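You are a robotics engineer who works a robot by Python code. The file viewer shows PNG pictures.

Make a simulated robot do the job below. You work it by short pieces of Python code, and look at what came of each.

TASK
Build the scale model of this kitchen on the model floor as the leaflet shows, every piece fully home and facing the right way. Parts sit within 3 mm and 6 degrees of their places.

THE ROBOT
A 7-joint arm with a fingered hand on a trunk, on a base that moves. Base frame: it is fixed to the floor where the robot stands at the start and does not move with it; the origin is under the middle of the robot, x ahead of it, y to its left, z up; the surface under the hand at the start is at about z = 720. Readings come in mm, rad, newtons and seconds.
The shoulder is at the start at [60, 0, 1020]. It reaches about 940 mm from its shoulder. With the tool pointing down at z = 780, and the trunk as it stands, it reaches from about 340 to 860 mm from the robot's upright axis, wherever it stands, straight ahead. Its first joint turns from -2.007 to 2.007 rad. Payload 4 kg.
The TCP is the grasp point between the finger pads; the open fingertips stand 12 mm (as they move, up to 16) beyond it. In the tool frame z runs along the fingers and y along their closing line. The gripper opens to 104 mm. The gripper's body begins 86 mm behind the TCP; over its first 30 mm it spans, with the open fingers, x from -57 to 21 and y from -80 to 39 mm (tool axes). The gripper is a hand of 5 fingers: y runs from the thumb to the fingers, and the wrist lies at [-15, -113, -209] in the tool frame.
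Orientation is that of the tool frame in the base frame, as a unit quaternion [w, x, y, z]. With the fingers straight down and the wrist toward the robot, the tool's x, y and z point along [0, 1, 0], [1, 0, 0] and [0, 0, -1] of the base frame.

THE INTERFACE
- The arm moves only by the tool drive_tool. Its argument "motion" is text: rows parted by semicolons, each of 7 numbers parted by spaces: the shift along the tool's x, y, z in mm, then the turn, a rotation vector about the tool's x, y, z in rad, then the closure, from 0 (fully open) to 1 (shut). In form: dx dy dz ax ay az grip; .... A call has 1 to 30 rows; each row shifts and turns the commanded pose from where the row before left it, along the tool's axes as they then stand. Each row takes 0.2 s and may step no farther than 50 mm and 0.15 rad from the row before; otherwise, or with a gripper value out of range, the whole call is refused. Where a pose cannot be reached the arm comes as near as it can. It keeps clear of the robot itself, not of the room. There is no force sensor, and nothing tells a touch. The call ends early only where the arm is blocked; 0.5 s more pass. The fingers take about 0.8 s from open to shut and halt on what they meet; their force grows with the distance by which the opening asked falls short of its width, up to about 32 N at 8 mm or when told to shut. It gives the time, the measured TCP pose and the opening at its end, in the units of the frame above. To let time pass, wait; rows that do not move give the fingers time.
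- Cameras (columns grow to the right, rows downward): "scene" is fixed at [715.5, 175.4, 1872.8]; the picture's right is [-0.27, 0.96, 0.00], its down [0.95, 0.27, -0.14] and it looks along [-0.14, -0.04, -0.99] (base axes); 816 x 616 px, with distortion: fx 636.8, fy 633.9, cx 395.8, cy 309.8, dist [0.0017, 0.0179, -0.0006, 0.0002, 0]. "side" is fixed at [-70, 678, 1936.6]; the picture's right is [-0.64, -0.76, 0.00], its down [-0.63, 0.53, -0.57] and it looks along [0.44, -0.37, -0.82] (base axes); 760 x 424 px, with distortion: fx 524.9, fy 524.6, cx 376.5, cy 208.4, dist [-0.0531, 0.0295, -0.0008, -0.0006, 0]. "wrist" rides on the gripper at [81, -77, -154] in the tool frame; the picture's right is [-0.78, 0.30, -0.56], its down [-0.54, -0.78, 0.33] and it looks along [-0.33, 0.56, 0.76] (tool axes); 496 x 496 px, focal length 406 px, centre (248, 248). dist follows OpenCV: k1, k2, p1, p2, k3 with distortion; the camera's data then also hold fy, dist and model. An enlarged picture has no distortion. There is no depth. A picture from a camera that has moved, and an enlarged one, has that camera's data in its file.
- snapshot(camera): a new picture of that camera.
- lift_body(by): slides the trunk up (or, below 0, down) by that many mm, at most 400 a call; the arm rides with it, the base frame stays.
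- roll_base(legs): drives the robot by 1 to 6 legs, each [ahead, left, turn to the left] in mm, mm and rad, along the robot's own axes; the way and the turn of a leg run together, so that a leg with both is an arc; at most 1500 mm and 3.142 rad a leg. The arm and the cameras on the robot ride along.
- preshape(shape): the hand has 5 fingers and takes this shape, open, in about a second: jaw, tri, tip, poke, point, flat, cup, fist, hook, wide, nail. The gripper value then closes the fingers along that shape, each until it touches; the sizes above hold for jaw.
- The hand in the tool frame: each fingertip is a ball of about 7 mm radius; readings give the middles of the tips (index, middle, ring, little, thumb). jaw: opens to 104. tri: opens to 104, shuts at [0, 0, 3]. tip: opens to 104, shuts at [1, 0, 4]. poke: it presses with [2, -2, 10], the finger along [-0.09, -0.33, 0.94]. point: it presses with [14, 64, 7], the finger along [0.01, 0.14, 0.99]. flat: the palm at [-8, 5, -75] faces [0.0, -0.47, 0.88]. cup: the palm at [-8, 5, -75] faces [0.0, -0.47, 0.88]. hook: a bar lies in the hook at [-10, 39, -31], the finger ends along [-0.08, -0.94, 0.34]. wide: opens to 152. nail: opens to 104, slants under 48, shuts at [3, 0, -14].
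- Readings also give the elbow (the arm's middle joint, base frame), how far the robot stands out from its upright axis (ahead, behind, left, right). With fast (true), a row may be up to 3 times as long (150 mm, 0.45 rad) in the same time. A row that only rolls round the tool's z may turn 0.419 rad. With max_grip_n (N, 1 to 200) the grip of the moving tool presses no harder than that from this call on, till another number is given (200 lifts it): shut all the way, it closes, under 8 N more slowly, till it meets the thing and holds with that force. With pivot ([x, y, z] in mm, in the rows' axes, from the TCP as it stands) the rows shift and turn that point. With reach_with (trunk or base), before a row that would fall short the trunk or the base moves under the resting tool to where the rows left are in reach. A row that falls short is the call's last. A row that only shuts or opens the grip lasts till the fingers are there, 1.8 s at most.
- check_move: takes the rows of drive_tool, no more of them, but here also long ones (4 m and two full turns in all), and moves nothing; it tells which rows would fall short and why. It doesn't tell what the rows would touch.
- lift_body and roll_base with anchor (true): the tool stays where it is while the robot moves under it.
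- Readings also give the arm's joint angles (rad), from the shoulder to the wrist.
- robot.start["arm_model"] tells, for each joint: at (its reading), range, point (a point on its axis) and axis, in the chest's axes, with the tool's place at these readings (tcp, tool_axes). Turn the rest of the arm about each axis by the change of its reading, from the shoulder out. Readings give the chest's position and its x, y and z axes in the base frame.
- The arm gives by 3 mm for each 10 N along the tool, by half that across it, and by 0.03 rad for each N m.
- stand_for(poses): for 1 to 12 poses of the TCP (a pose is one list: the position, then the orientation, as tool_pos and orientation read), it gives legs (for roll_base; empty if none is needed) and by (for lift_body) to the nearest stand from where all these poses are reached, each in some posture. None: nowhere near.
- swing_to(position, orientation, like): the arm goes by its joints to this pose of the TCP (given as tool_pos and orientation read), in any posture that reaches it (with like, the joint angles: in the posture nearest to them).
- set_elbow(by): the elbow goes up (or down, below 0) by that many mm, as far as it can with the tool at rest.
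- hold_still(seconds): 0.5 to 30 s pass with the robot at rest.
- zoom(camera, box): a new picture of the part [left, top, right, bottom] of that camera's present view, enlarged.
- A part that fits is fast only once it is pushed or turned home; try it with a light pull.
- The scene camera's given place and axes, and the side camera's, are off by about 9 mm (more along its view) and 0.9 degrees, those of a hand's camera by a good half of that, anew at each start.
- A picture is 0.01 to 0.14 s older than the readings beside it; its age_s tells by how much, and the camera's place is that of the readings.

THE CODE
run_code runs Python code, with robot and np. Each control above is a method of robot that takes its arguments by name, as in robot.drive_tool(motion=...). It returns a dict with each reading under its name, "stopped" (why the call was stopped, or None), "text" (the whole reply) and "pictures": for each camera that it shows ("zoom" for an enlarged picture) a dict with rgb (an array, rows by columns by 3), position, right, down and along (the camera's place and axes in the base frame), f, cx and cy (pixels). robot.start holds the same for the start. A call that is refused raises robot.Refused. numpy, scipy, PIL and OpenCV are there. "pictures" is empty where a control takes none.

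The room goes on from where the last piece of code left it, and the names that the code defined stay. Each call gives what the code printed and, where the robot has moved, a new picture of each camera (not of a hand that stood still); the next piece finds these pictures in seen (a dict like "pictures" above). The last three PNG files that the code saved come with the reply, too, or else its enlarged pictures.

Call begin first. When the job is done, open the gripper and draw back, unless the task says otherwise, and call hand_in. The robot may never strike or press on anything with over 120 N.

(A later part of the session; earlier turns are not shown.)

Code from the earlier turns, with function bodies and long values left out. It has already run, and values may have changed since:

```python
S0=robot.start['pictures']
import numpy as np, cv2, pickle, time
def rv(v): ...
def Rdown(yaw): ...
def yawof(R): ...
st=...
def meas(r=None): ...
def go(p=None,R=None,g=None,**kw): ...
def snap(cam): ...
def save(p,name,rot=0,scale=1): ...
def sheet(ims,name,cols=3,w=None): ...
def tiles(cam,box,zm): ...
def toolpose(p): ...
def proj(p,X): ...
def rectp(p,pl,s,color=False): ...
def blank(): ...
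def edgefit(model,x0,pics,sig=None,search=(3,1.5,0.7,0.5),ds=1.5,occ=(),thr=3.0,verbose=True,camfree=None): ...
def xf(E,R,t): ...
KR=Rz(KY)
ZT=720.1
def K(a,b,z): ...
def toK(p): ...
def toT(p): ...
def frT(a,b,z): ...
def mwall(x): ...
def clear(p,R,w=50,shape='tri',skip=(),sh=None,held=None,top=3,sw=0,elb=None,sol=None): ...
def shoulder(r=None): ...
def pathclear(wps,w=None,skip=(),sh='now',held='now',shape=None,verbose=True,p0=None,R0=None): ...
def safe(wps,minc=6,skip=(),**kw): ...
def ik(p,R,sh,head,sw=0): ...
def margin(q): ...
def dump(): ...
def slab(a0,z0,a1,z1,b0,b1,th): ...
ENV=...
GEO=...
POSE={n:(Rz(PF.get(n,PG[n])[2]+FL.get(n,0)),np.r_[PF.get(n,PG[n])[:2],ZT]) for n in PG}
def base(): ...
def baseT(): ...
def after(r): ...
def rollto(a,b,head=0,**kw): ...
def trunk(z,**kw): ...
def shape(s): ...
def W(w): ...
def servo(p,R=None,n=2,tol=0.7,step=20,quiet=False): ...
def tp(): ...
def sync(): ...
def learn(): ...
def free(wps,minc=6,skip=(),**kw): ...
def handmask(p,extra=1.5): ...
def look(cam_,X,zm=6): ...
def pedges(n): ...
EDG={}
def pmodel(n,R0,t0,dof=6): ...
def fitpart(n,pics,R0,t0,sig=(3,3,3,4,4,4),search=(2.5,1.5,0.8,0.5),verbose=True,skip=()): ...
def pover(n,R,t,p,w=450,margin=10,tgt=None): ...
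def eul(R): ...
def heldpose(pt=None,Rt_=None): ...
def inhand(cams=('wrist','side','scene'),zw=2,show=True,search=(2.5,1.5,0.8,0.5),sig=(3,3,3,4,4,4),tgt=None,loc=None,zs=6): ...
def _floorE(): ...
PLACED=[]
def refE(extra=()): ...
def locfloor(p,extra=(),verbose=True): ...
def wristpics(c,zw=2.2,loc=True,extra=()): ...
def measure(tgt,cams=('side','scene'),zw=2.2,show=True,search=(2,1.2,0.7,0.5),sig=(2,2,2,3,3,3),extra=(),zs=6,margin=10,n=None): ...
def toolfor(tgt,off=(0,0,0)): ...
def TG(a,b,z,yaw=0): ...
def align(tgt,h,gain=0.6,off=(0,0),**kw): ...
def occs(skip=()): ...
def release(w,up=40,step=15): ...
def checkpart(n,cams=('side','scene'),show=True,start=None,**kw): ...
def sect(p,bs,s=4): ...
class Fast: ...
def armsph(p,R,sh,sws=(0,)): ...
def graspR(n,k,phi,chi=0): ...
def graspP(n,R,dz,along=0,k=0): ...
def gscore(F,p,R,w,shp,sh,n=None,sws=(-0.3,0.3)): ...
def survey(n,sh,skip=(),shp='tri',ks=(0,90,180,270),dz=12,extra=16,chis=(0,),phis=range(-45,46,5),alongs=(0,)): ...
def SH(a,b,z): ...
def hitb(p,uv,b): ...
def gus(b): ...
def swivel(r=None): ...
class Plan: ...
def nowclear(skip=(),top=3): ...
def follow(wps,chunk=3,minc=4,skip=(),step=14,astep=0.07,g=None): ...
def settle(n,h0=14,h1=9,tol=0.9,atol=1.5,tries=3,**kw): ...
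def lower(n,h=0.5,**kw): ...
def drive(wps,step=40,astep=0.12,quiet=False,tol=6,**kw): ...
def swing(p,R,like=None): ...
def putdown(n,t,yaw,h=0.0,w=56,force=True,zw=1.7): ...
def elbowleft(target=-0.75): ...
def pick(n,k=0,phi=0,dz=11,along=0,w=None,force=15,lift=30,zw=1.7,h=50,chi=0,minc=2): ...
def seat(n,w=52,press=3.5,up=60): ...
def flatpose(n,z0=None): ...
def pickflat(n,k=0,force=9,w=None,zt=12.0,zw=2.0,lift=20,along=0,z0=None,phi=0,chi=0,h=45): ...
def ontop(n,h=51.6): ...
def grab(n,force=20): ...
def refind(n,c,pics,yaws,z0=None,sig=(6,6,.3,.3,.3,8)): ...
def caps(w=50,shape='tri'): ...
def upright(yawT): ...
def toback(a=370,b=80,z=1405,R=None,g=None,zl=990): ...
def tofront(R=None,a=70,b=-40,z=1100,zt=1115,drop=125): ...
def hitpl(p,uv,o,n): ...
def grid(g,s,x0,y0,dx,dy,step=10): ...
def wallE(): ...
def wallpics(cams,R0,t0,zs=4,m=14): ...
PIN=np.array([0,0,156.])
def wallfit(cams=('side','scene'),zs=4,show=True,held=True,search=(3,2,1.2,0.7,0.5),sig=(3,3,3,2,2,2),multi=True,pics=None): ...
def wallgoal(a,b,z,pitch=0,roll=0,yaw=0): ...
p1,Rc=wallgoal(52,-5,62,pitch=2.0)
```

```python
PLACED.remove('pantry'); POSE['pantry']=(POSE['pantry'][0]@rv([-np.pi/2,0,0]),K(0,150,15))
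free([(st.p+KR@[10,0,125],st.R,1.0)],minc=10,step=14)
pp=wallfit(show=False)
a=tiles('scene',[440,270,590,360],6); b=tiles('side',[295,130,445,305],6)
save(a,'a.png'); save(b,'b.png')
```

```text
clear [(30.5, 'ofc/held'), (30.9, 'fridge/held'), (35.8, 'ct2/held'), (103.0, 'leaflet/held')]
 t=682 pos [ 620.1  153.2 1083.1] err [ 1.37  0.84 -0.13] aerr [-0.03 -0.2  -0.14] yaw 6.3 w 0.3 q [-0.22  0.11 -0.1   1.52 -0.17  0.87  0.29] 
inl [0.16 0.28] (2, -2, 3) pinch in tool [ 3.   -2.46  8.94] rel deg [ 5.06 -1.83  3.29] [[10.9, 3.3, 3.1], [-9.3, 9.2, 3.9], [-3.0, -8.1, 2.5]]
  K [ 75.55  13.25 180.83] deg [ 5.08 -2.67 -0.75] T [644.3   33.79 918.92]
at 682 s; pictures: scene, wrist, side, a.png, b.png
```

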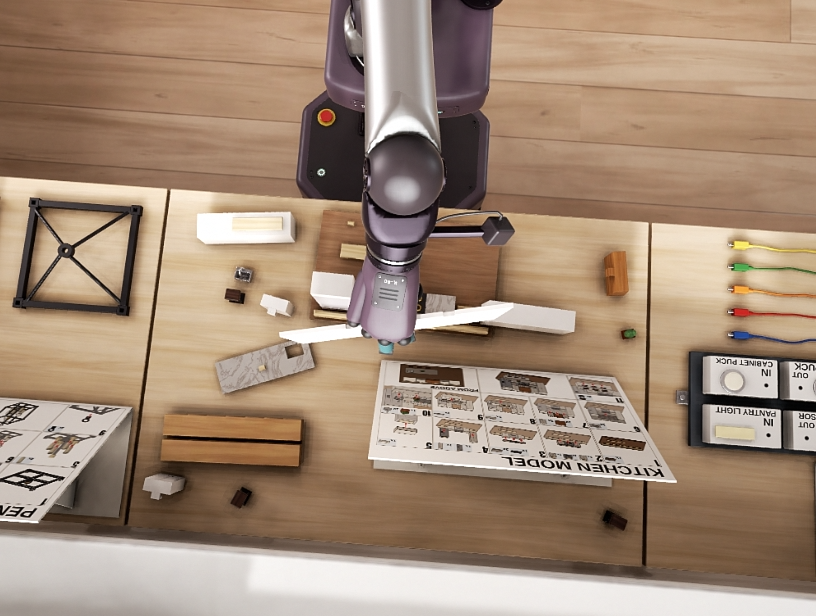

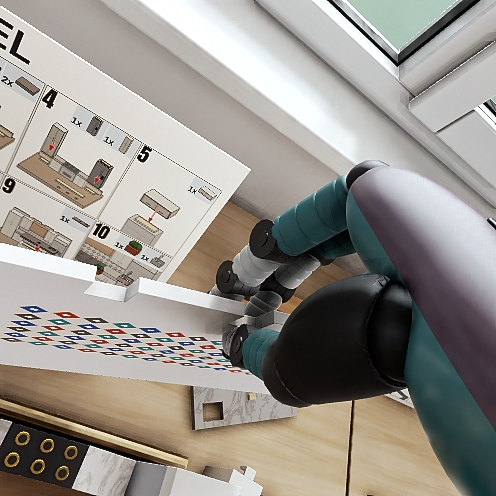

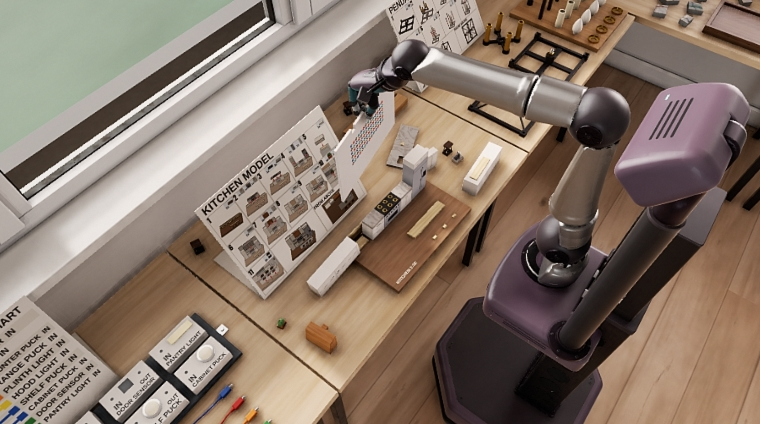

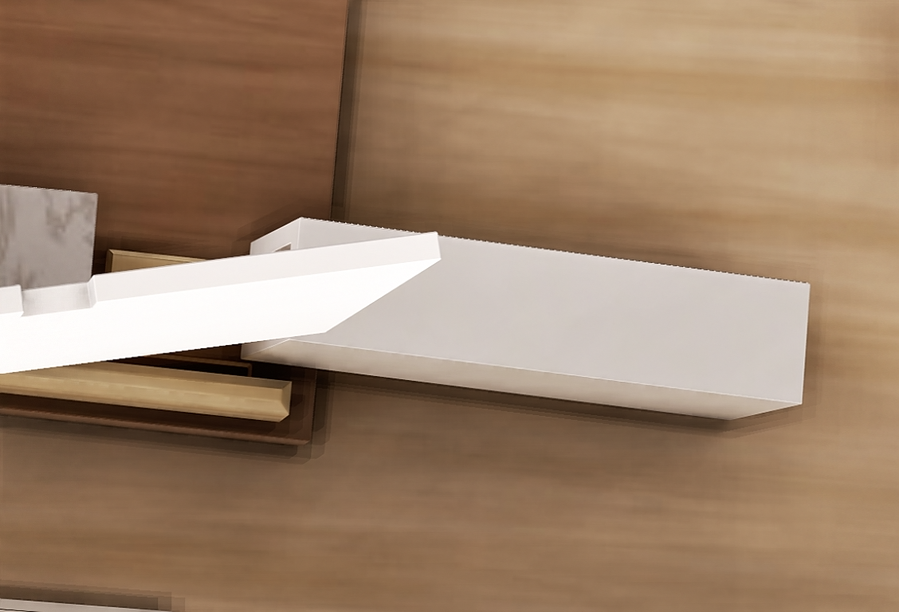

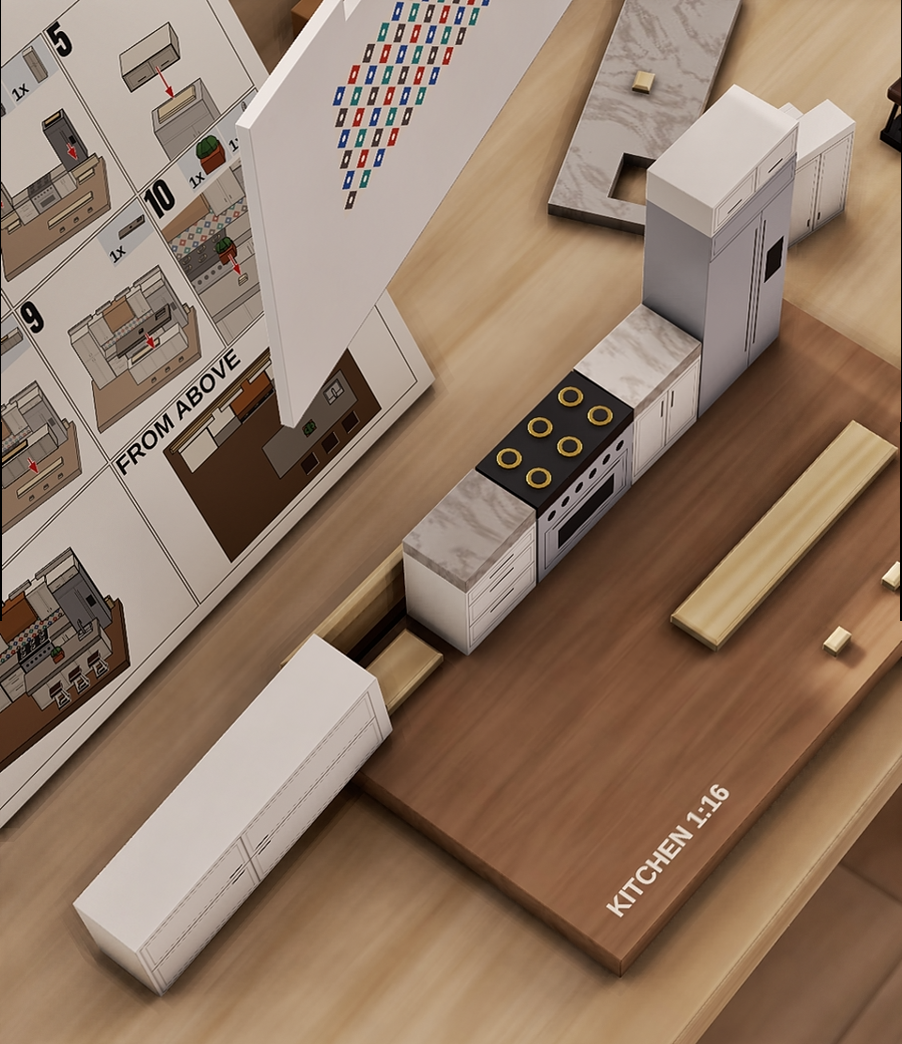

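```python
def fyaw():
    f=np.array(st.r['fingertips']); return np.degrees(np.arctan2(f[1,1]-f[0,1],f[0,0]-f[1,0]))
def setheld(yaw=None,pin=(-1,0,4.5),pitch=0,roll=0):
    Rh=Rdown(0).T@rv(np.radians([roll,pitch,fyaw() if yaw is None else yaw])); st.held=('wall',Rh,np.array(pin,float)-Rh@PIN)
def fshow(tag=''): print(tag,'t %.1f'%st.r['time'],'fyaw %.1f'%fyaw(),'w',st.r['gripper_width'],np.array(st.r['fingertips'])[[0,1,4]].tolist())
setheld(); fshow()
go(st.p+frT(20,0,0)+[0,0,15],step=12,quiet=True); fshow()
go(frT(685,-120,st.p[2]),step=16,quiet=True); fshow()
go(frT(700,-262,st.p[2]),step=16,quiet=True); fshow(); learn()
setheld(); pp=wallfit()
```

```text
t 682.3 fyaw 16.3 w 0.3 [[10.9, 3.3, 3.1], [-9.3, 9.2, 3.9], [-3.0, -8.1, 2.5]]
 t 683.4 fyaw 0.5 w 1.0 [[4.8, 7.3, 4.3], [-7.4, 7.4, 3.8], [-0.8, -7.5, 3.1]]
 t 685.9 fyaw 36.8 w 0.0 [[9.2, -1.1, 0.8], [-6.6, 10.7, 4.5], [-12.2, -4.4, -0.2]]
 t 689.3 fyaw -10.7 w 0.0 [[8.9, 7.0, 4.3], [-10.7, 3.3, 0.6], [1.2, -10.8, 3.4]]
inl [0.26 0.63] (2, -2, -6) pinch in tool [-0.74 -1.37  5.63] rel deg [  1.8   -5.18 -16.51] [[8.9, 7.0, 4.3], [-10.7, 3.3, 0.6], [1.2, -10.8, 3.4]]
  K [ 157.11 -278.85  199.54] deg [  1.89  -5.81 -20.57] T [ 715.82 -260.93  937.63]
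at 689 s; pictures: scene, wrist, side, a.png
```

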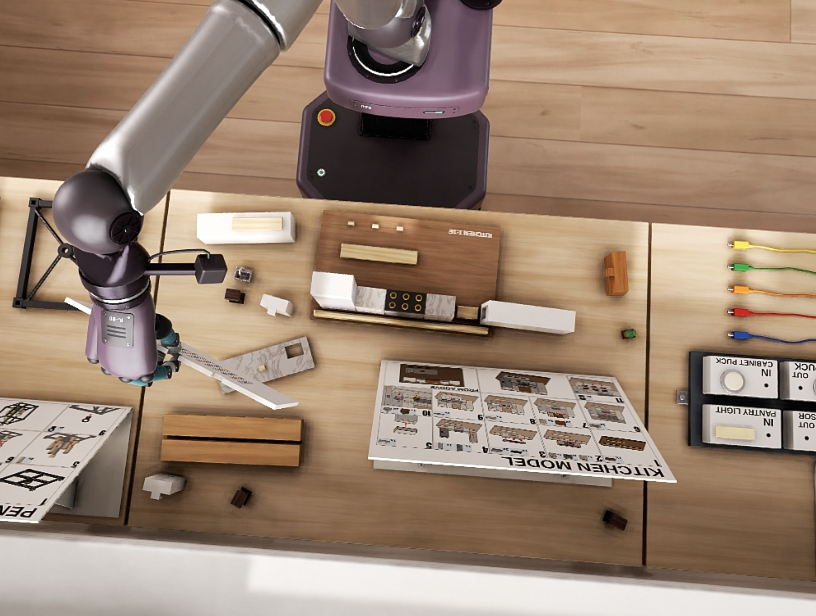

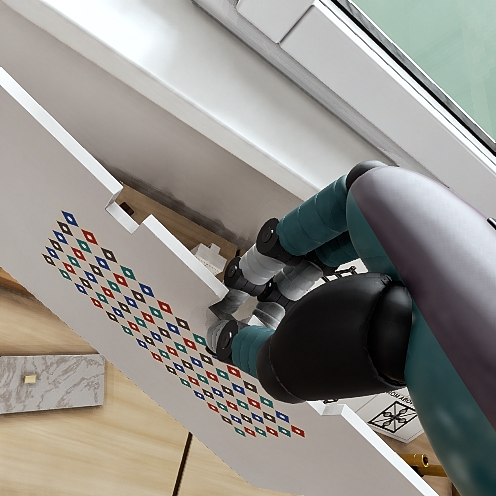

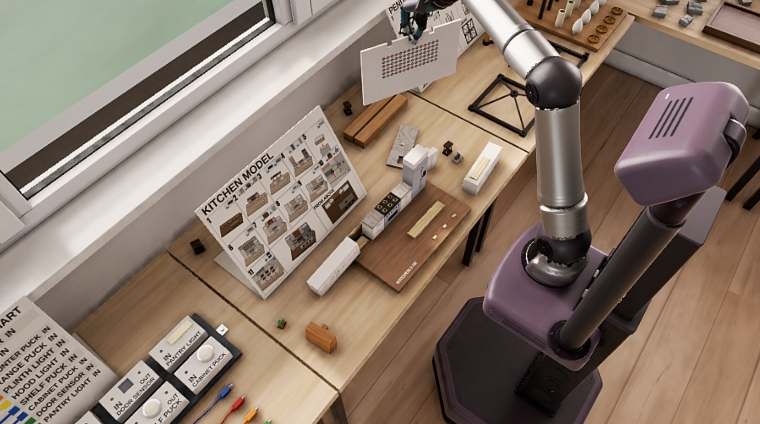

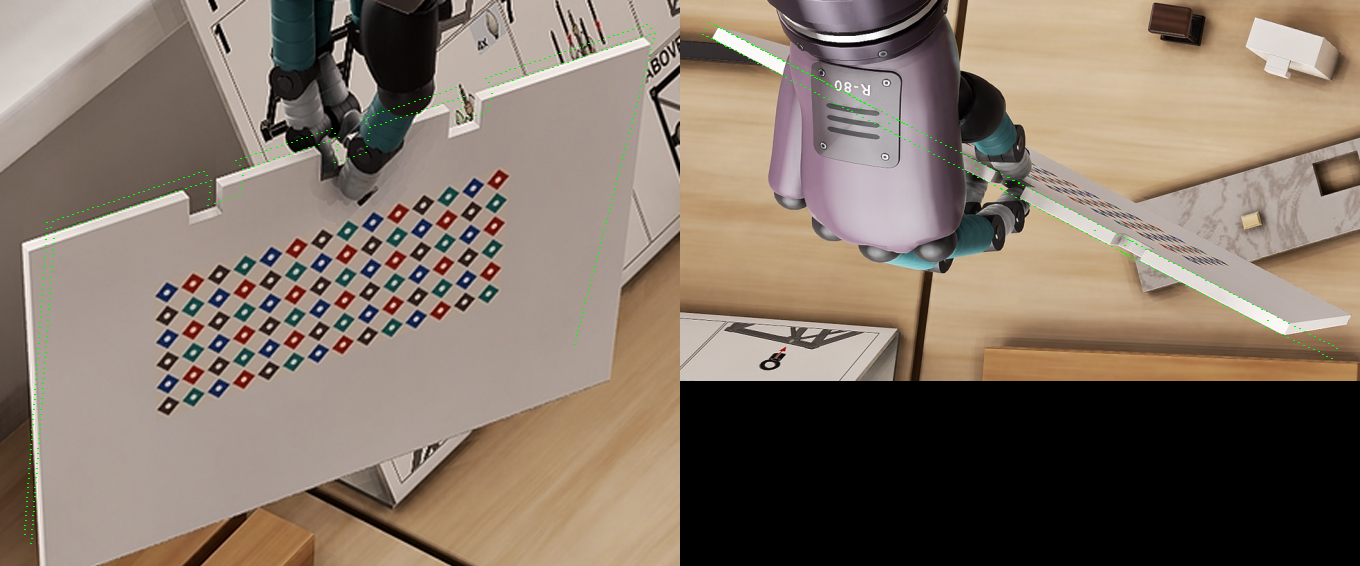

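```python
go(frT(712,-268,ZT+40+160),step=28,quiet=True); fshow()
for i in range(4):
    go(quiet=True,max_grip_n=12); fshow('12N')
blank()
```

```text
t 691.4 fyaw -9.9 w 1.4 [[9.5, 7.1, 4.0], [-8.8, 3.9, 0.0], [-1.3, -9.8, 4.0]]
12N t 692.3 fyaw -19.7 w 1.5 [[8.5, 9.1, 4.5], [-13.6, 1.2, -1.0], [3.5, -10.6, 3.6]]
12N t 692.7 fyaw -18.4 w 0.4 [[8.5, 9.1, 4.5], [-10.7, 2.7, -0.8], [1.9, -9.3, 4.7]]
12N t 693.0 fyaw -18.4 w 0.1 [[8.5, 9.1, 4.5], [-10.7, 2.7, -0.8], [1.9, -9.3, 4.7]]
12N t 693.5 fyaw -9.4 w 1.2 [[10.3, 7.1, 4.9], [-7.8, 4.1, 0.0], [2.4, -10.7, 4.2]]
at 694 s; pictures: scene, wrist, side
```

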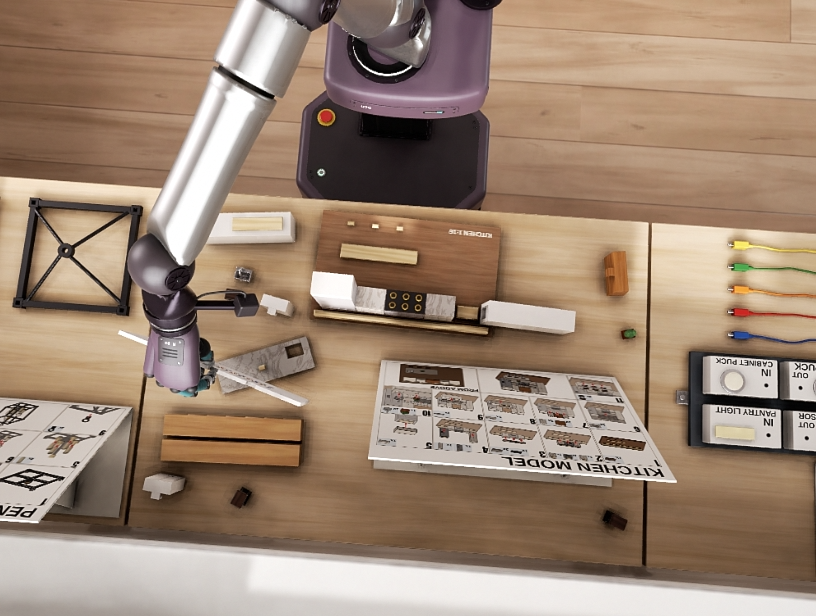

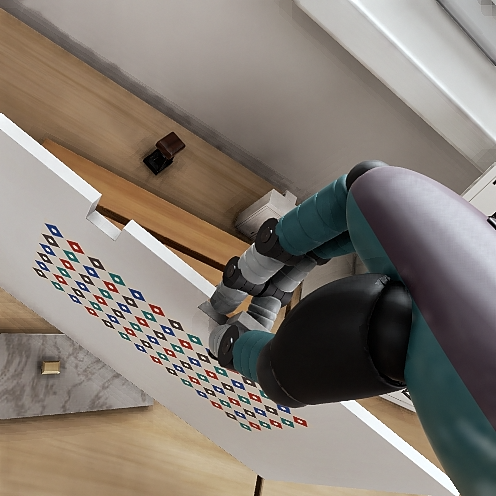

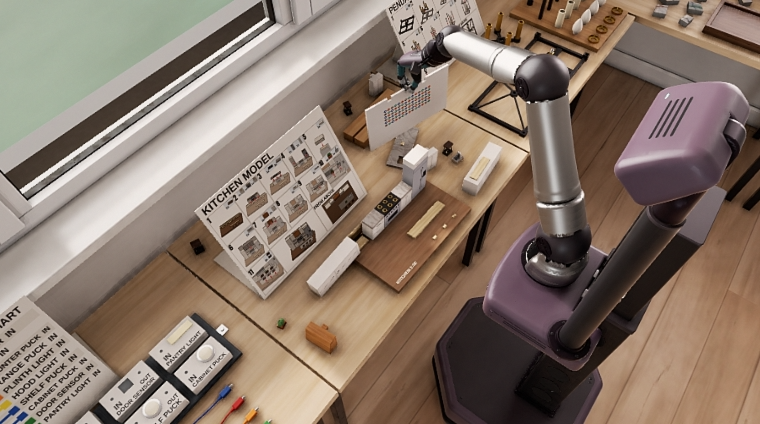

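```python
src='''
TY_=84.0-12.17*np.arange(14); TZ_=135.5-11.7*np.arange(6)
TC=np.array([[-2.95,y,z] for z in TZ_ for y in TY_]); TI=np.array([(i+2*(j%2))%4 for j in range(6) for i in range(14)])
TCOL=np.array([[25,45,110],[135,25,20],[55,40,35],[35,105,95]],float)
_off=np.array([[0,3,0],[0,-3,0],[0,0,3],[0,0,-3.]])
TP=np.vstack([(TC[:,None]+_off).reshape(-1,3),TC+[0,6,5.8]]); TV=np.vstack([np.repeat(TCOL[TI],4,0),np.tile([185,170,160.],(84,1))])
def tileE():
    E=[]
    for c in TC:
        v=[c+[0,5.3,0],c+[0,0,5.1],c-[0,5.3,0],c-[0,0,5.1]]; E+=[(v[i],v[(i+1)%4]) for i in range(4)]
    return np.array(E)
def tilescore(p,R,t,img):
    uv=proj(p,TP@R.T+t); h,w=img.shape[:2]; u=uv[:,0].astype(int); v=uv[:,1].astype(int); ok=(u>0)&(v>0)&(u<w)&(v<h)
    ok[ok]=p['mask'][v[ok],u[ok]]>0
    if ok.sum()<40: return -1
    a=img[v[ok],u[ok]]; b=TV[ok]; a=a-a.mean(0); b=b-b.mean(0); return (a*b).sum()/np.sqrt((a*a).sum()*(b*b).sum()+1e-6)*min(1,ok.sum()/150)
def walltrack(p=None,show=False,wide=True,verbose=True):
    p=p or handmask(snap('wrist')); pt,Rt_=toolpose(p); R0_=Rt_@Rdown(0).T
    def pose(x):
        R=R0_@rv(np.radians(x[:3])); return R,pt+Rt_@x[3:]-R@PIN
    img=cv2.GaussianBlur(p['rgb'].astype(np.float32),(0,0),1.3); x0=getattr(walltrack,'x',np.array([0,0,0,-1,0,5.]))
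    rng=np.random.default_rng(0); C=[x0]+[x0+rng.normal(size=6)*[1.5,2.5,4,2,1,1] for i in range(500)]
    if wide: C+=[np.r_[x0[:2]+rng.normal(size=2)*[2,4],rng.uniform(-40,40),x0[3:]+rng.normal(size=3)*[3,1.5,1.5]] for i in range(1500)]
    for it,s in enumerate([0.6,0.35,0.2,0.1]):
        S=np.array([tilescore(p,*pose(x),img) for x in C]); B=[C[i] for i in np.argsort(-S)[:8]]
        C=B+[b+rng.normal(size=6)*np.array([1.5,2.5,2.5,2,1,1])*s for b in B for k in range(35)]
    R,t=pose(B[0]); E=np.concatenate([wallE(),tileE()]); old=EDG['wall']; EDG['wall']=E
    m,ps=pmodel('wall',R,t); x=edgefit(m,np.zeros(6),[p],sig=(3,3,3,3,3,3),search=(1.5,1,0.6),verbose=False,ds=2.5); R,t=ps(x)
    if show: save(pover('wall',R,t,p,w=700),'a.png')
    EDG['wall']=old; st.held=('wall',Rt_.T@R,Rt_.T@(t-pt)); POSE['wall']=(R,t)
    walltrack.x=np.r_[eul(R0_.T@R),Rt_.T@(t+R@PIN-pt)]
    if verbose: print('t %.1f'%st.r['time'],'sc %.2f inl %.2f'%(S.max(),edgefit.inl[0]),'rel',walltrack.x.round(1),'K',toK(t).round(1),(eul(R@KR.T)@KR).round(1))
    return R,t
'''
open('lib23.py','w').write(src); exec(src)
t0_=time.time(); walltrack(show=True); print(time.time()-t0_)
PP=[]
for i in range(8):
    st.r=robot.hold_still(seconds=0.5); p_=handmask(snap('wrist')); PP.append((st.r,p_))
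for r0,p_ in PP: st.r=r0; walltrack(p_)
```

```text
t 693.5 sc 0.53 inl 0.73 rel [ -4.5   0.8 -10.8  -4.4  -3.5   1.1] K [ 145.8 -302.1   23.1] [ -4.2   0.5 -14.8]
2.956373691558838
t 694.0 sc 0.53 inl 0.71 rel [ -4.8  -0.4 -11.1  -4.9  -3.1   1.6] K [ 149.5 -303.8   22.7] [ -4.6  -0.8 -15. ]
t 694.5 sc 0.53 inl 0.73 rel [ -4.9  -0.5 -11.1  -4.9  -3.1   1.6] K [ 149.4 -304.2   22.8] [ -4.7  -0.8 -15.1]
t 695.0 sc 0.53 inl 0.70 rel [ -4.8  -0.3 -11.1  -5.   -3.1   1.7] K [ 149.2 -304.    22.7] [ -4.6  -0.7 -15.1]
t 695.5 sc 0.53 inl 0.69 rel [ -4.8  -0.4 -11.1  -5.   -3.1   1.6] K [ 149.3 -303.9   22.7] [ -4.6  -0.7 -15.1]
t 696.1 sc 0.53 inl 0.69 rel [ -4.8  -0.4 -11.1  -5.   -3.1   1.6] K [ 149.3 -303.9   22.7] [ -4.6  -0.7 -15.1]
t 696.6 sc 0.53 inl 0.69 rel [ -4.8  -0.4 -11.1  -4.9  -3.1   1.6] K [ 149.3 -303.9   22.7] [ -4.6  -0.7 -15.1]
t 697.1 sc 0.53 inl 0.70 rel [ -4.8  -0.4 -11.1  -5.   -3.1   1.6] K [ 149.3 -303.9   22.7] [ -4.6  -0.7 -15.1]
t 697.6 sc 0.53 inl 0.70 rel [ -4.8  -0.4 -11.1  -4.9  -3.1   1.6] K [ 149.3 -303.9   22.7] [ -4.6  -0.7 -15.1]
at 698 s; pictures: scene, wrist, side, a.png
```

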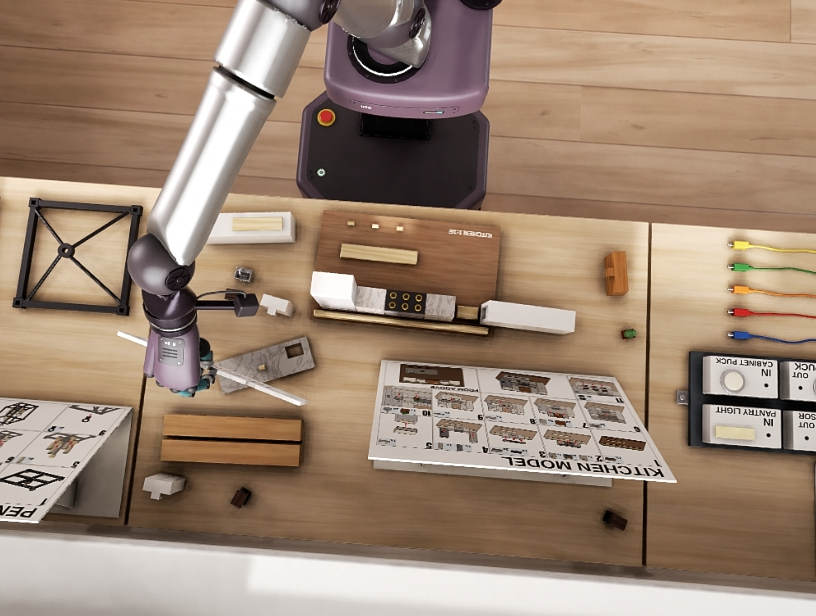

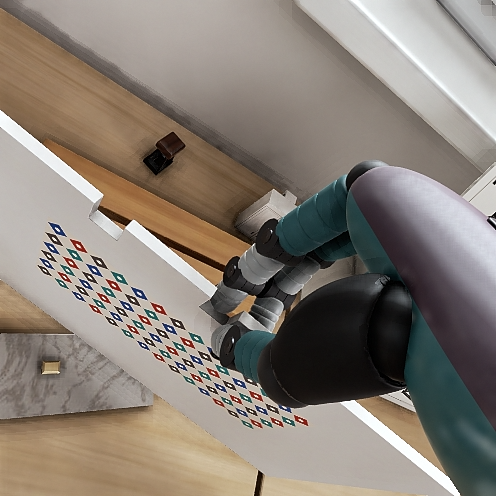

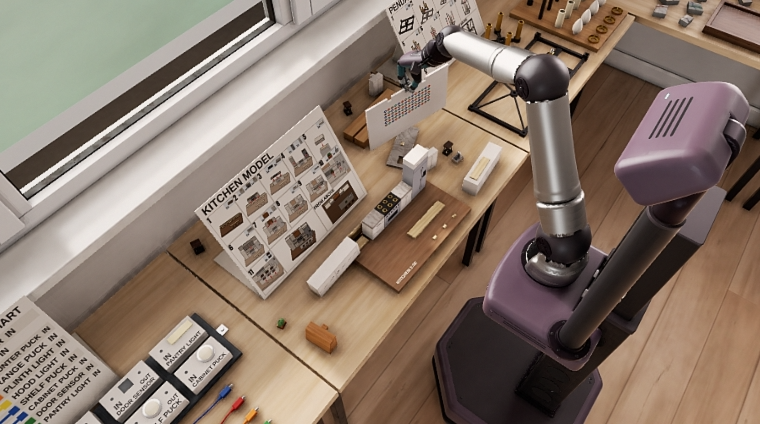

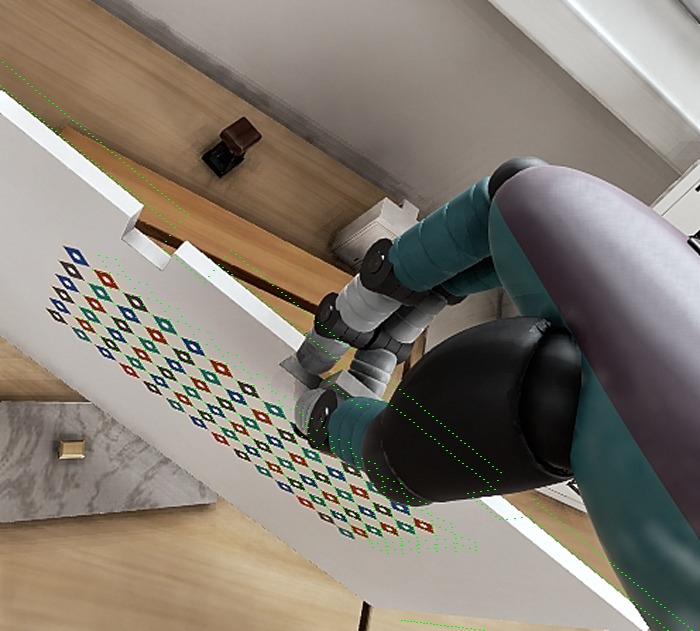

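```python
x=walltrack.x.copy(); Rl_=rv(np.radians(x[:3]))
for dy in(24.3,-24.3):
    walltrack.x=np.r_[x[:3],x[3:]+Rdown(0).T@Rl_@[0,dy,-11.7]]; print(walltrack.x); walltrack(PP[-1][1],wide=False,show=(dy>0))
    if dy>0: keep=walltrack.x.copy(),st.held
walltrack.x,st.held=keep
c=st.p; sheet([look('wrist',c,3),look('side',c,6),look('scene',c,6)],'b.png',w=500)
```

```text
[ -4.8   -0.38 -11.11  17.84   1.57  15.28]
t 697.6 sc 0.52 inl 0.83 rel [ -4.7  -0.  -11.1  17.9   1.6  14.5] K [ 154.8 -280.8    9.9] [ -4.5  -0.4 -15. ]
[ -4.8   -0.38 -11.11 -29.69  -7.79  11.27]
t 697.6 sc 0.62 inl 0.83 rel [ -4.6   0.  -11.1 -29.8  -7.6  10.8] K [ 142.2 -327.6   13.4] [ -4.4  -0.4 -15. ]
at 698 s; pictures: a.png, b.png
```

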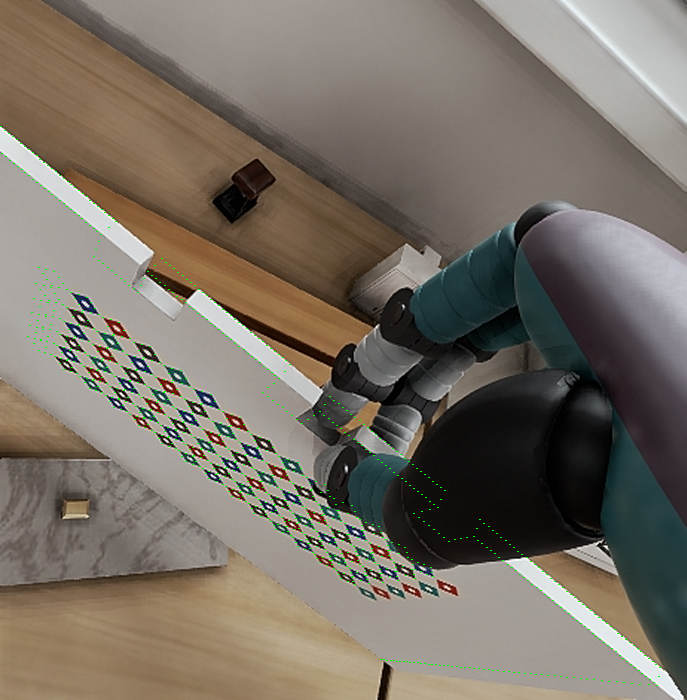

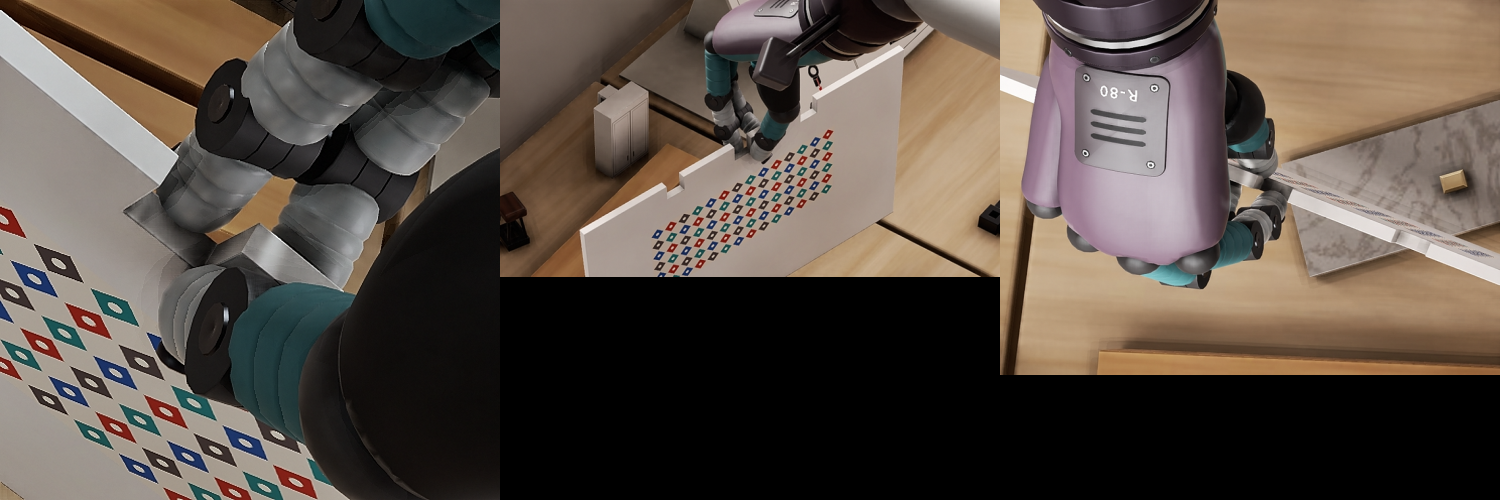

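```python
x=keep[0].copy(); Rl_=rv(np.radians(x[:3])); p_=PP[-1][1]; pt,Rt_=toolpose(p_); img=cv2.GaussianBlur(p_['rgb'].astype(np.float32),(0,0),1.0)
for dz in(-1,0,1):
    o=[]
    for dy in(-3,-2,-1,0,1):
        pin=x[3:]+Rdown(0).T@Rl_@[0,12.17*dy,11.7*dz]; R=Rt_@Rdown(0).T@Rl_; o.append(round(tilescore(p_,R,pt+Rt_@pin-R@PIN,img),2))
    print(dz,o)
walltrack.x=np.r_[x[:3],x[3:]+Rdown(0).T@Rl_@[0,-12.17,0]]; walltrack(p_,wide=False,show=True)
```

```text
-1 [np.float64(0.68), np.float64(0.49), np.float64(0.4), np.float64(0.42), np.float64(0.56)]
0 [np.float64(0.55), np.float64(0.64), np.float64(0.93), np.float64(0.53), np.float64(0.4)]
1 [np.float64(0.74), np.float64(0.53), np.float64(0.43), np.float64(0.43), np.float64(0.58)]
t 697.6 sc 0.92 inl 0.97 rel [ -4.5  -0.  -11.    5.8  -0.7  13.6] K [ 151.8 -292.3   10.7] [ -4.3  -0.4 -15. ]
at 698 s; pictures: a.png
```

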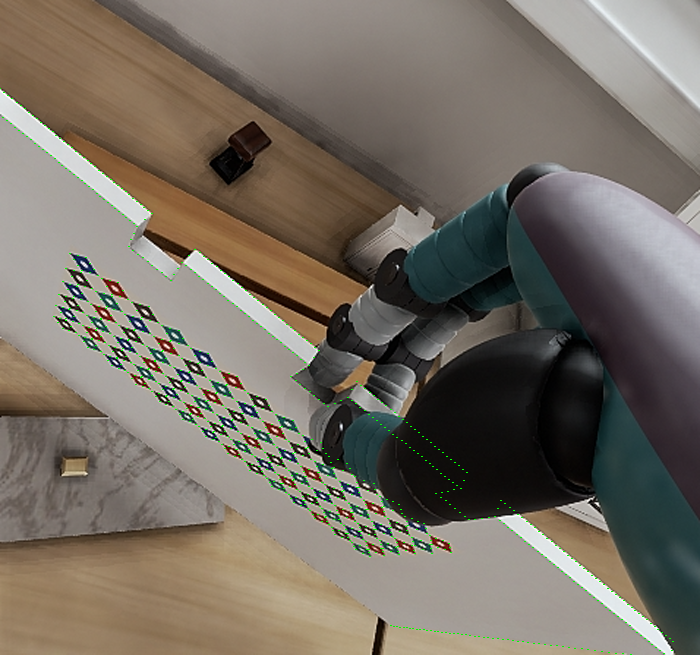

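```python
q2=tiles('scene',[150,400,320,475],6); Rr,tr,_=ENV['rack'][0]
g,_=rectp(q2,(tr+Rr@[45,130,30],-Rr[:,1],-Rr[:,0],260,90),5,True); save(grid(g,5,130,45,-1,-1),'a.png')
gr=g.astype(float).mean(2)
for y in(100,50,0,-50,-100):
    col=gr[:,int((130-y)*5)-10:int((130-y)*5)+10].mean(1); d=np.diff(col); i0=180+d[180:270].argmin(); i1=180+d[180:270].argmax(); print(y,45-(i0+1)/5,45-(i1+1)/5)
Ri,ti=POSE['itop']; print([toT(ti+Ri@[x_,y_,0]).round(0) for x_ in GEO['itop'][0][:2] for y_ in GEO['itop'][0][2:4]])
```

```text
100 3.799999999999997 -3.3999999999999986
50 4.200000000000003 -3.3999999999999986
0 3.799999999999997 -3.3999999999999986
-50 4.399999999999999 -3.6000000000000014
-100 3.6000000000000014 -3.6000000000000014
[array([ 689., -132.,  720.]), array([ 749., -292.,  720.]), array([ 634., -152.,  720.]), array([ 695., -312.,  720.])]
at 698 s; pictures: a.png
```

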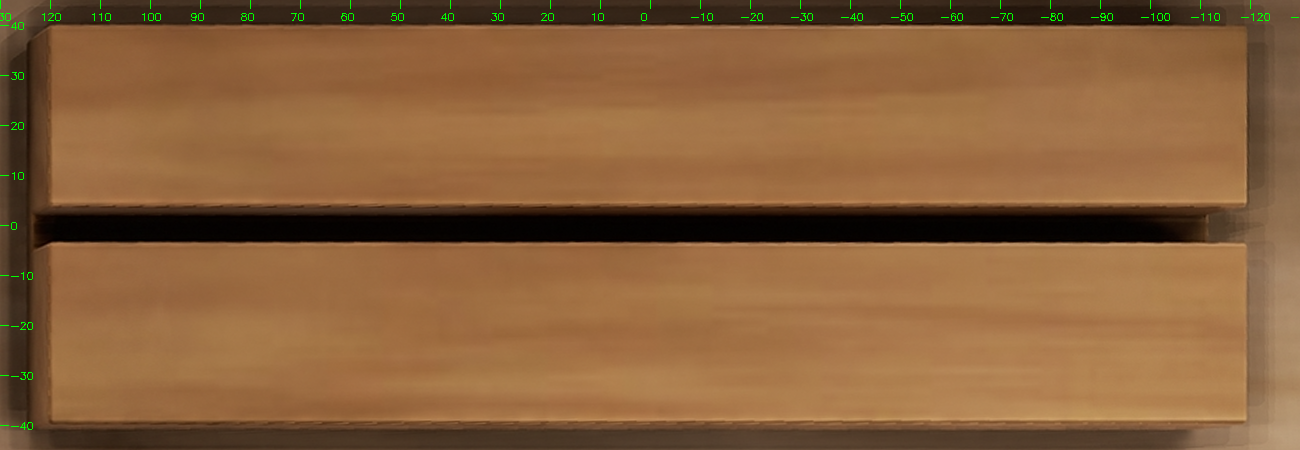

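```python
def wgoal(Rf,tf,x,y,z,roll=0,pitch=0,yaw=0):
    Rw_=Rf@rv(np.radians([roll,pitch,yaw])); n,Rh,th=st.held; R=Rw_@Rh.T; return tf+Rf@[x,y,z]-R@th,R
def wrel(Rf,tf):
    R,t=POSE['wall']; print('   ends',[((t+R@[0,y,0]-tf)@Rf).round(1) for y in(117,0,-117)],'deg',(eul(Rf.T@R)).round(1))
RT=(Rr,tr+Rr@[0.25,0,30])
p1,Rc=wgoal(*RT,-100,-5,14,roll=-3); print(toT(p1),yawof(Rc),pathclear([(p1,Rc,1)]))
go(p1,Rc,step=6,astep=0.025,quiet=True); learn(); walltrack(wide=False); wrel(*RT)
st.r=robot.hold_still(seconds=1.0); walltrack(wide=False,show=True); wrel(*RT)
```

```text
clear [(20.2, 'itop/held'), (22.3, 'table/held'), (34.1, 'rack/held')]
[ 728.92 -268.19  933.35] 25.076624699286604 [(20.2, 'itop/held'), (22.3, 'table/held'), (34.1, 'rack/held')]
t 700.7 sc 0.92 inl 0.96 rel [ -6.   -0.1 -12.2   4.7  -0.8  13.8] K [ 169.1 -294.9   24.4] [-4.6 -0.5  2.2]
   ends [array([-97. , 104.7,   3. ]), array([-100. ,  -11.9,   12.3]), array([-103.1, -128.4,   21.7])] deg [-4.6 -0.4 -1.5]
t 701.7 sc 0.93 inl 0.96 rel [ -5.9  -0.1 -12.2   4.7  -0.8  13.9] K [ 169.  -294.4   24.4] [-4.5 -0.5  2.3]
   ends [array([-97.1, 105.2,   3.2]), array([-100.1,  -11.4,   12.4]), array([-103.1, -128. ,   21.6])] deg [-4.5 -0.3 -1.4]
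at 702 s; pictures: scene, wrist, side, a.png
```

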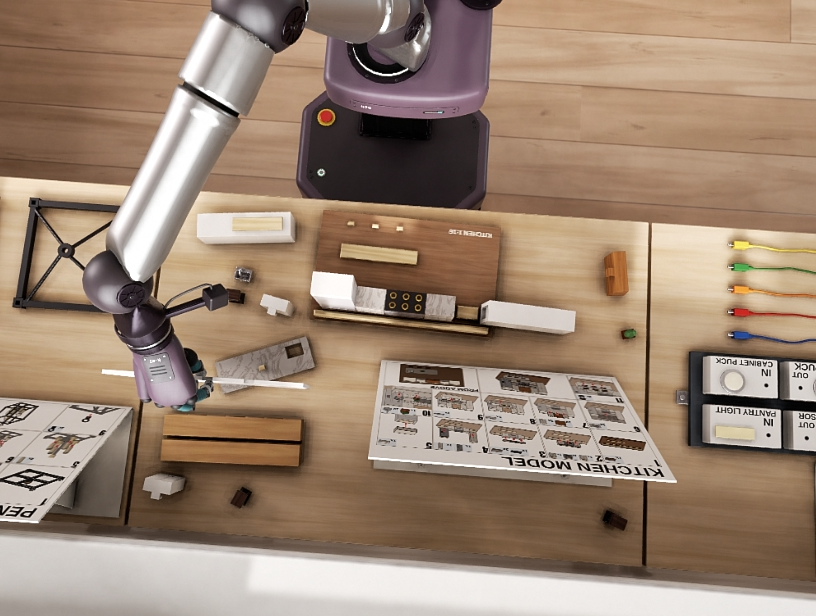

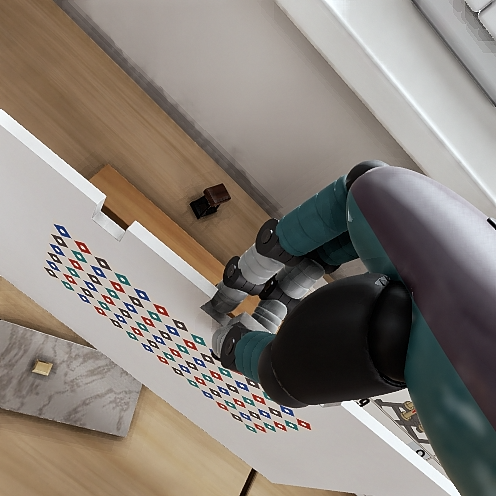

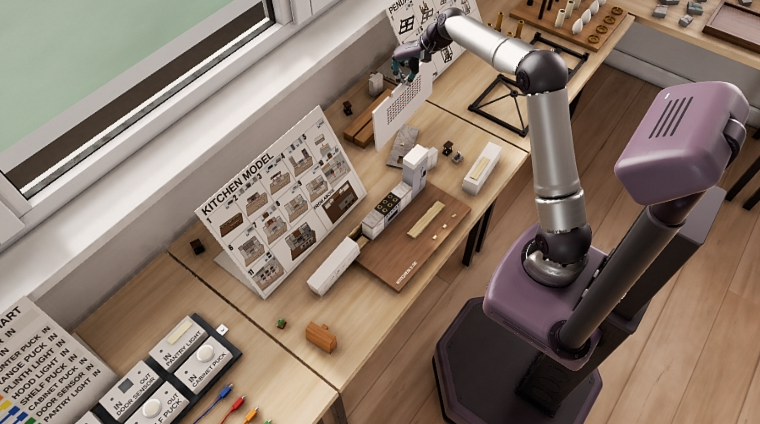

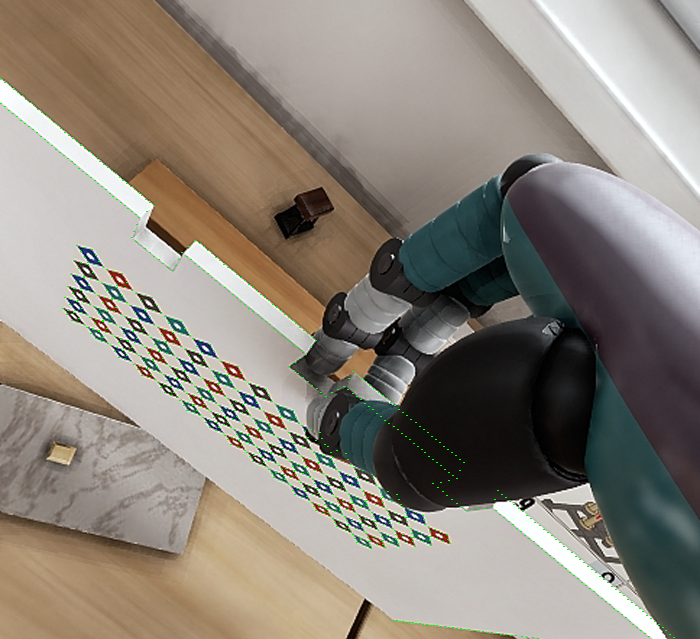

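```python
def wfix(Rf,tf,zs=5,show=True):
    R0,t0=POSE['wall']; pics=wallpics(('side','scene'),R0,t0,zs,m=6); old=EDG['wall']; EDG['wall']=np.concatenate([wallE(),tileE()])
    m,ps=pmodel('wall',R0,t0); x=edgefit(m,np.zeros(6),pics,sig=(2,2,2,1,1,1),search=(2,1.2,0.7,0.5),occ=occs(('wall',)),verbose=False,ds=2.0); R,t=ps(x); EDG['wall']=old
    print('   fixed cams: shift',(x[:3]@Rf).round(1),'inl',np.round(edgefit.inl,2),'ends',[((t+R@[0,y,0]-tf)@Rf).round(1) for y in(117,0,-117)],'deg',(eul(Rf.T@R)).round(1))
    if show: sheet([pover('wall',R,t,p,w=680) for p in pics],'a.png',cols=2)
    wfix.pics=pics; return R,t
p1,Rc=wgoal(*RT,0,0,17,roll=-4.5,pitch=-0.3); print(toT(p1),yawof(Rc))
drive([(st.p+[0,0,5],Rc,1.0),(p1,Rc,1.0)],step=8,astep=0.02,quiet=True); learn(); st.r=robot.hold_still(seconds=0.5); walltrack(wide=False); wrel(*RT); wfix(*RT)
```

```text
[ 827.73 -254.95  936.35] 26.272965199585546
t 705.8 sc 0.93 inl 0.95 rel [ -6.5  -0.3 -12.6   4.3  -0.8  13.9] K [ 268.5 -277.7   28. ] [-5.  -0.5  3. ]
   ends [array([  1.8, 115.4,   5.9]), array([ 0.3, -1.1, 16. ]), array([  -1.3, -117.7,   26.1])] deg [-5.  -0.3 -0.7]
   fixed cams: shift [ 0.4 -1.3  0.4] inl [0.9  0.53] ends [array([  2.5, 113.5,   5.6]), array([ 0.8, -2.9, 16.4]), array([  -0.9, -119.4,   27.2])] deg [-5.3 -0.4 -0.8]
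at 706 s; pictures: scene, wrist, side, a.png
```

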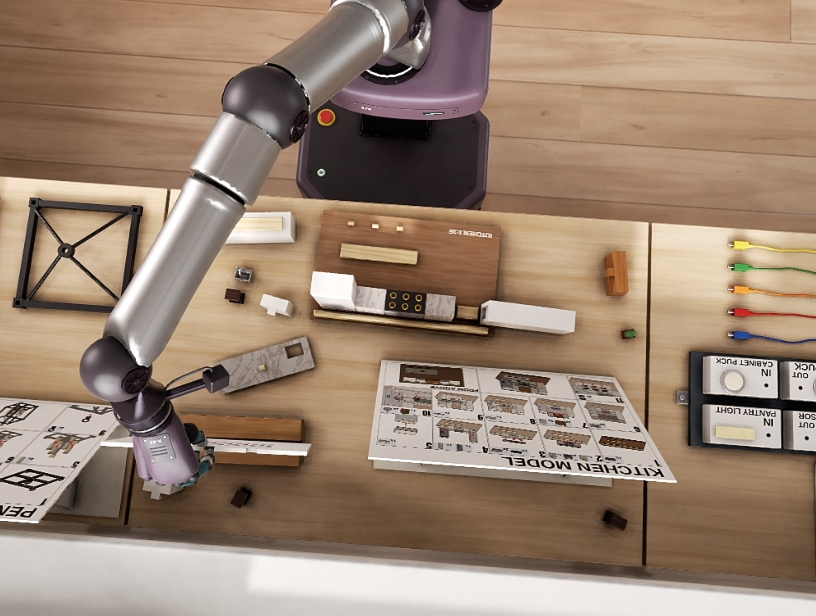

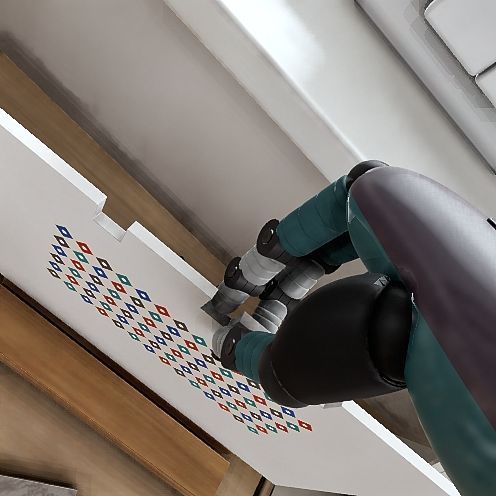

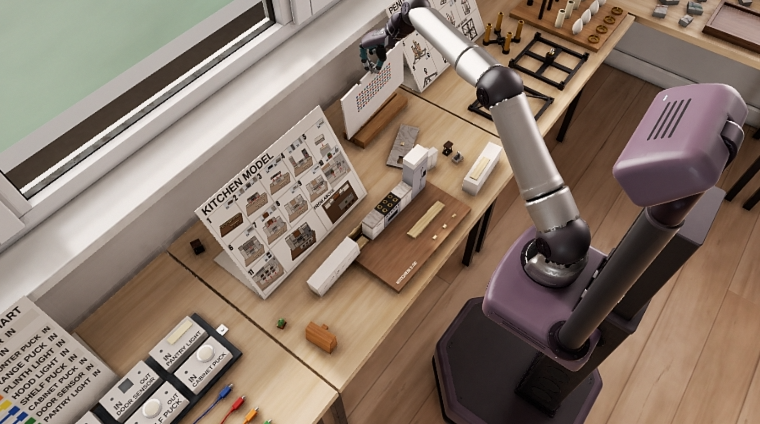

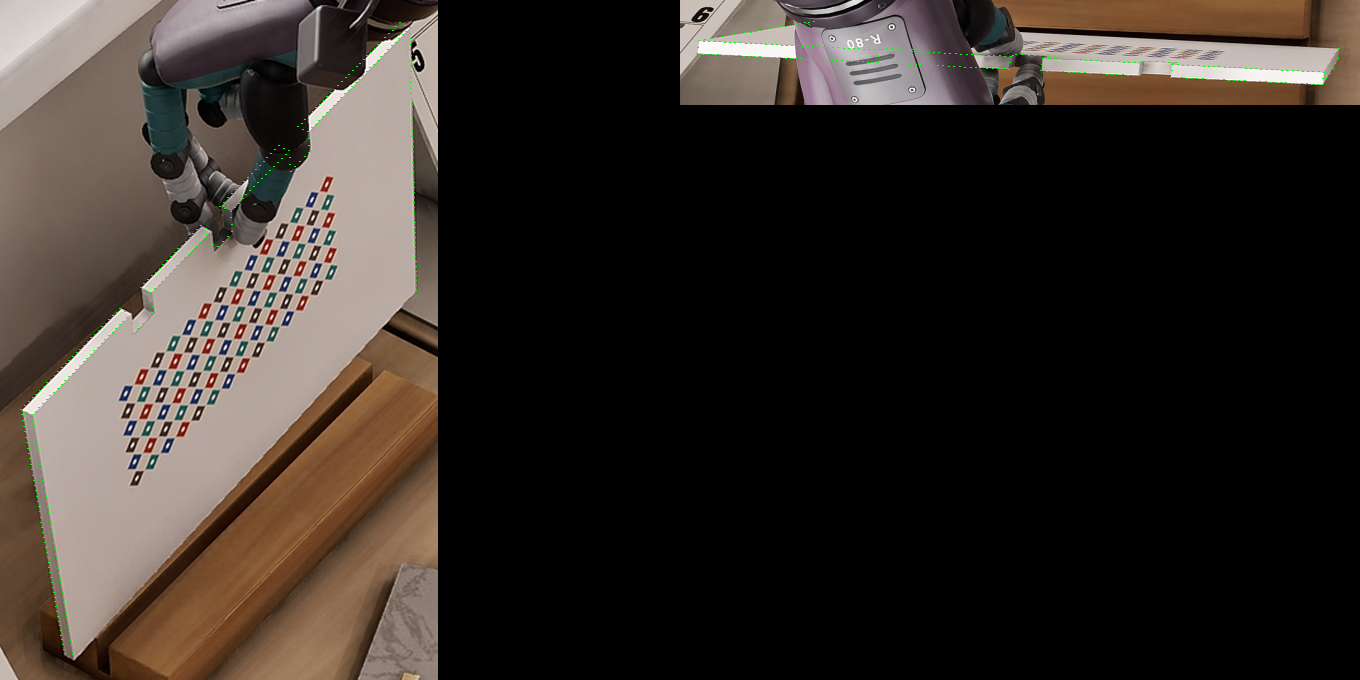

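```python
def wnudge(Rf,dx=0,dy=0,dz=0,yaw=0,roll=0,pitch=0,step=3,**kw):
    go(st.p+Rf@[dx,dy,dz],Rf@rv(np.radians([roll,pitch,yaw]))@Rf.T@st.R,step=step,astep=0.015,quiet=True,**kw)
wnudge(Rr,dx=-0.8,dz=-3,yaw=0.8); st.r=robot.hold_still(seconds=0.5); walltrack(wide=False); wrel(*RT); Rf_,tf_=wfix(*RT,show=False)
e=(tf_+Rf_@[0,117,0]-RT[1])@Rr
if abs(e[0])<1.3:
    wnudge(Rr,dx=-e[0]*0.7,dz=-11); walltrack(wide=False); wrel(*RT); wfix(*RT)
else: blank()
```

```text
t 707.0 sc 0.93 inl 0.95 rel [ -6.6  -0.  -12.7   4.3  -0.9  13.9] K [ 268.1 -277.1   24.3] [-5.  -0.4  3.8]
   ends [array([ -0.2, 116.1,   2.1]), array([-0.1, -0.5, 12.3]), array([   0. , -117. ,   22.4])] deg [-5.  -0.3  0.1]
   fixed cams: shift [-0.1 -2.1 -0.4] inl [0.96 0.61] ends [array([ -0.1, 113.7,   1.4]), array([-0.1, -2.9, 11.9]), array([  -0.2, -119.4,   22.4])] deg [-5.1 -0.3 -0. ]
t 708.3 sc 0.93 inl 0.95 rel [ -6.6  -0.2 -12.6   4.3  -0.8  14.1] K [ 267.7 -278.9   14.3] [-5.  -0.5  3.8]
   ends [array([ -0.7, 114.3,  -7.9]), array([-0.6, -2.2,  2.3]), array([  -0.5, -118.8,   12.4])] deg [-5.  -0.4  0.1]
   fixed cams: shift [ 0.1 -1.2 -0. ] inl [0.96 0.62] ends [array([ -0.4, 112.8,  -8.3]), array([-0.5, -3.7,  2.3]), array([  -0.7, -120.3,   12.9])] deg [-5.2 -0.4 -0.1]
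at 708 s; pictures: scene, wrist, side, a.png
```

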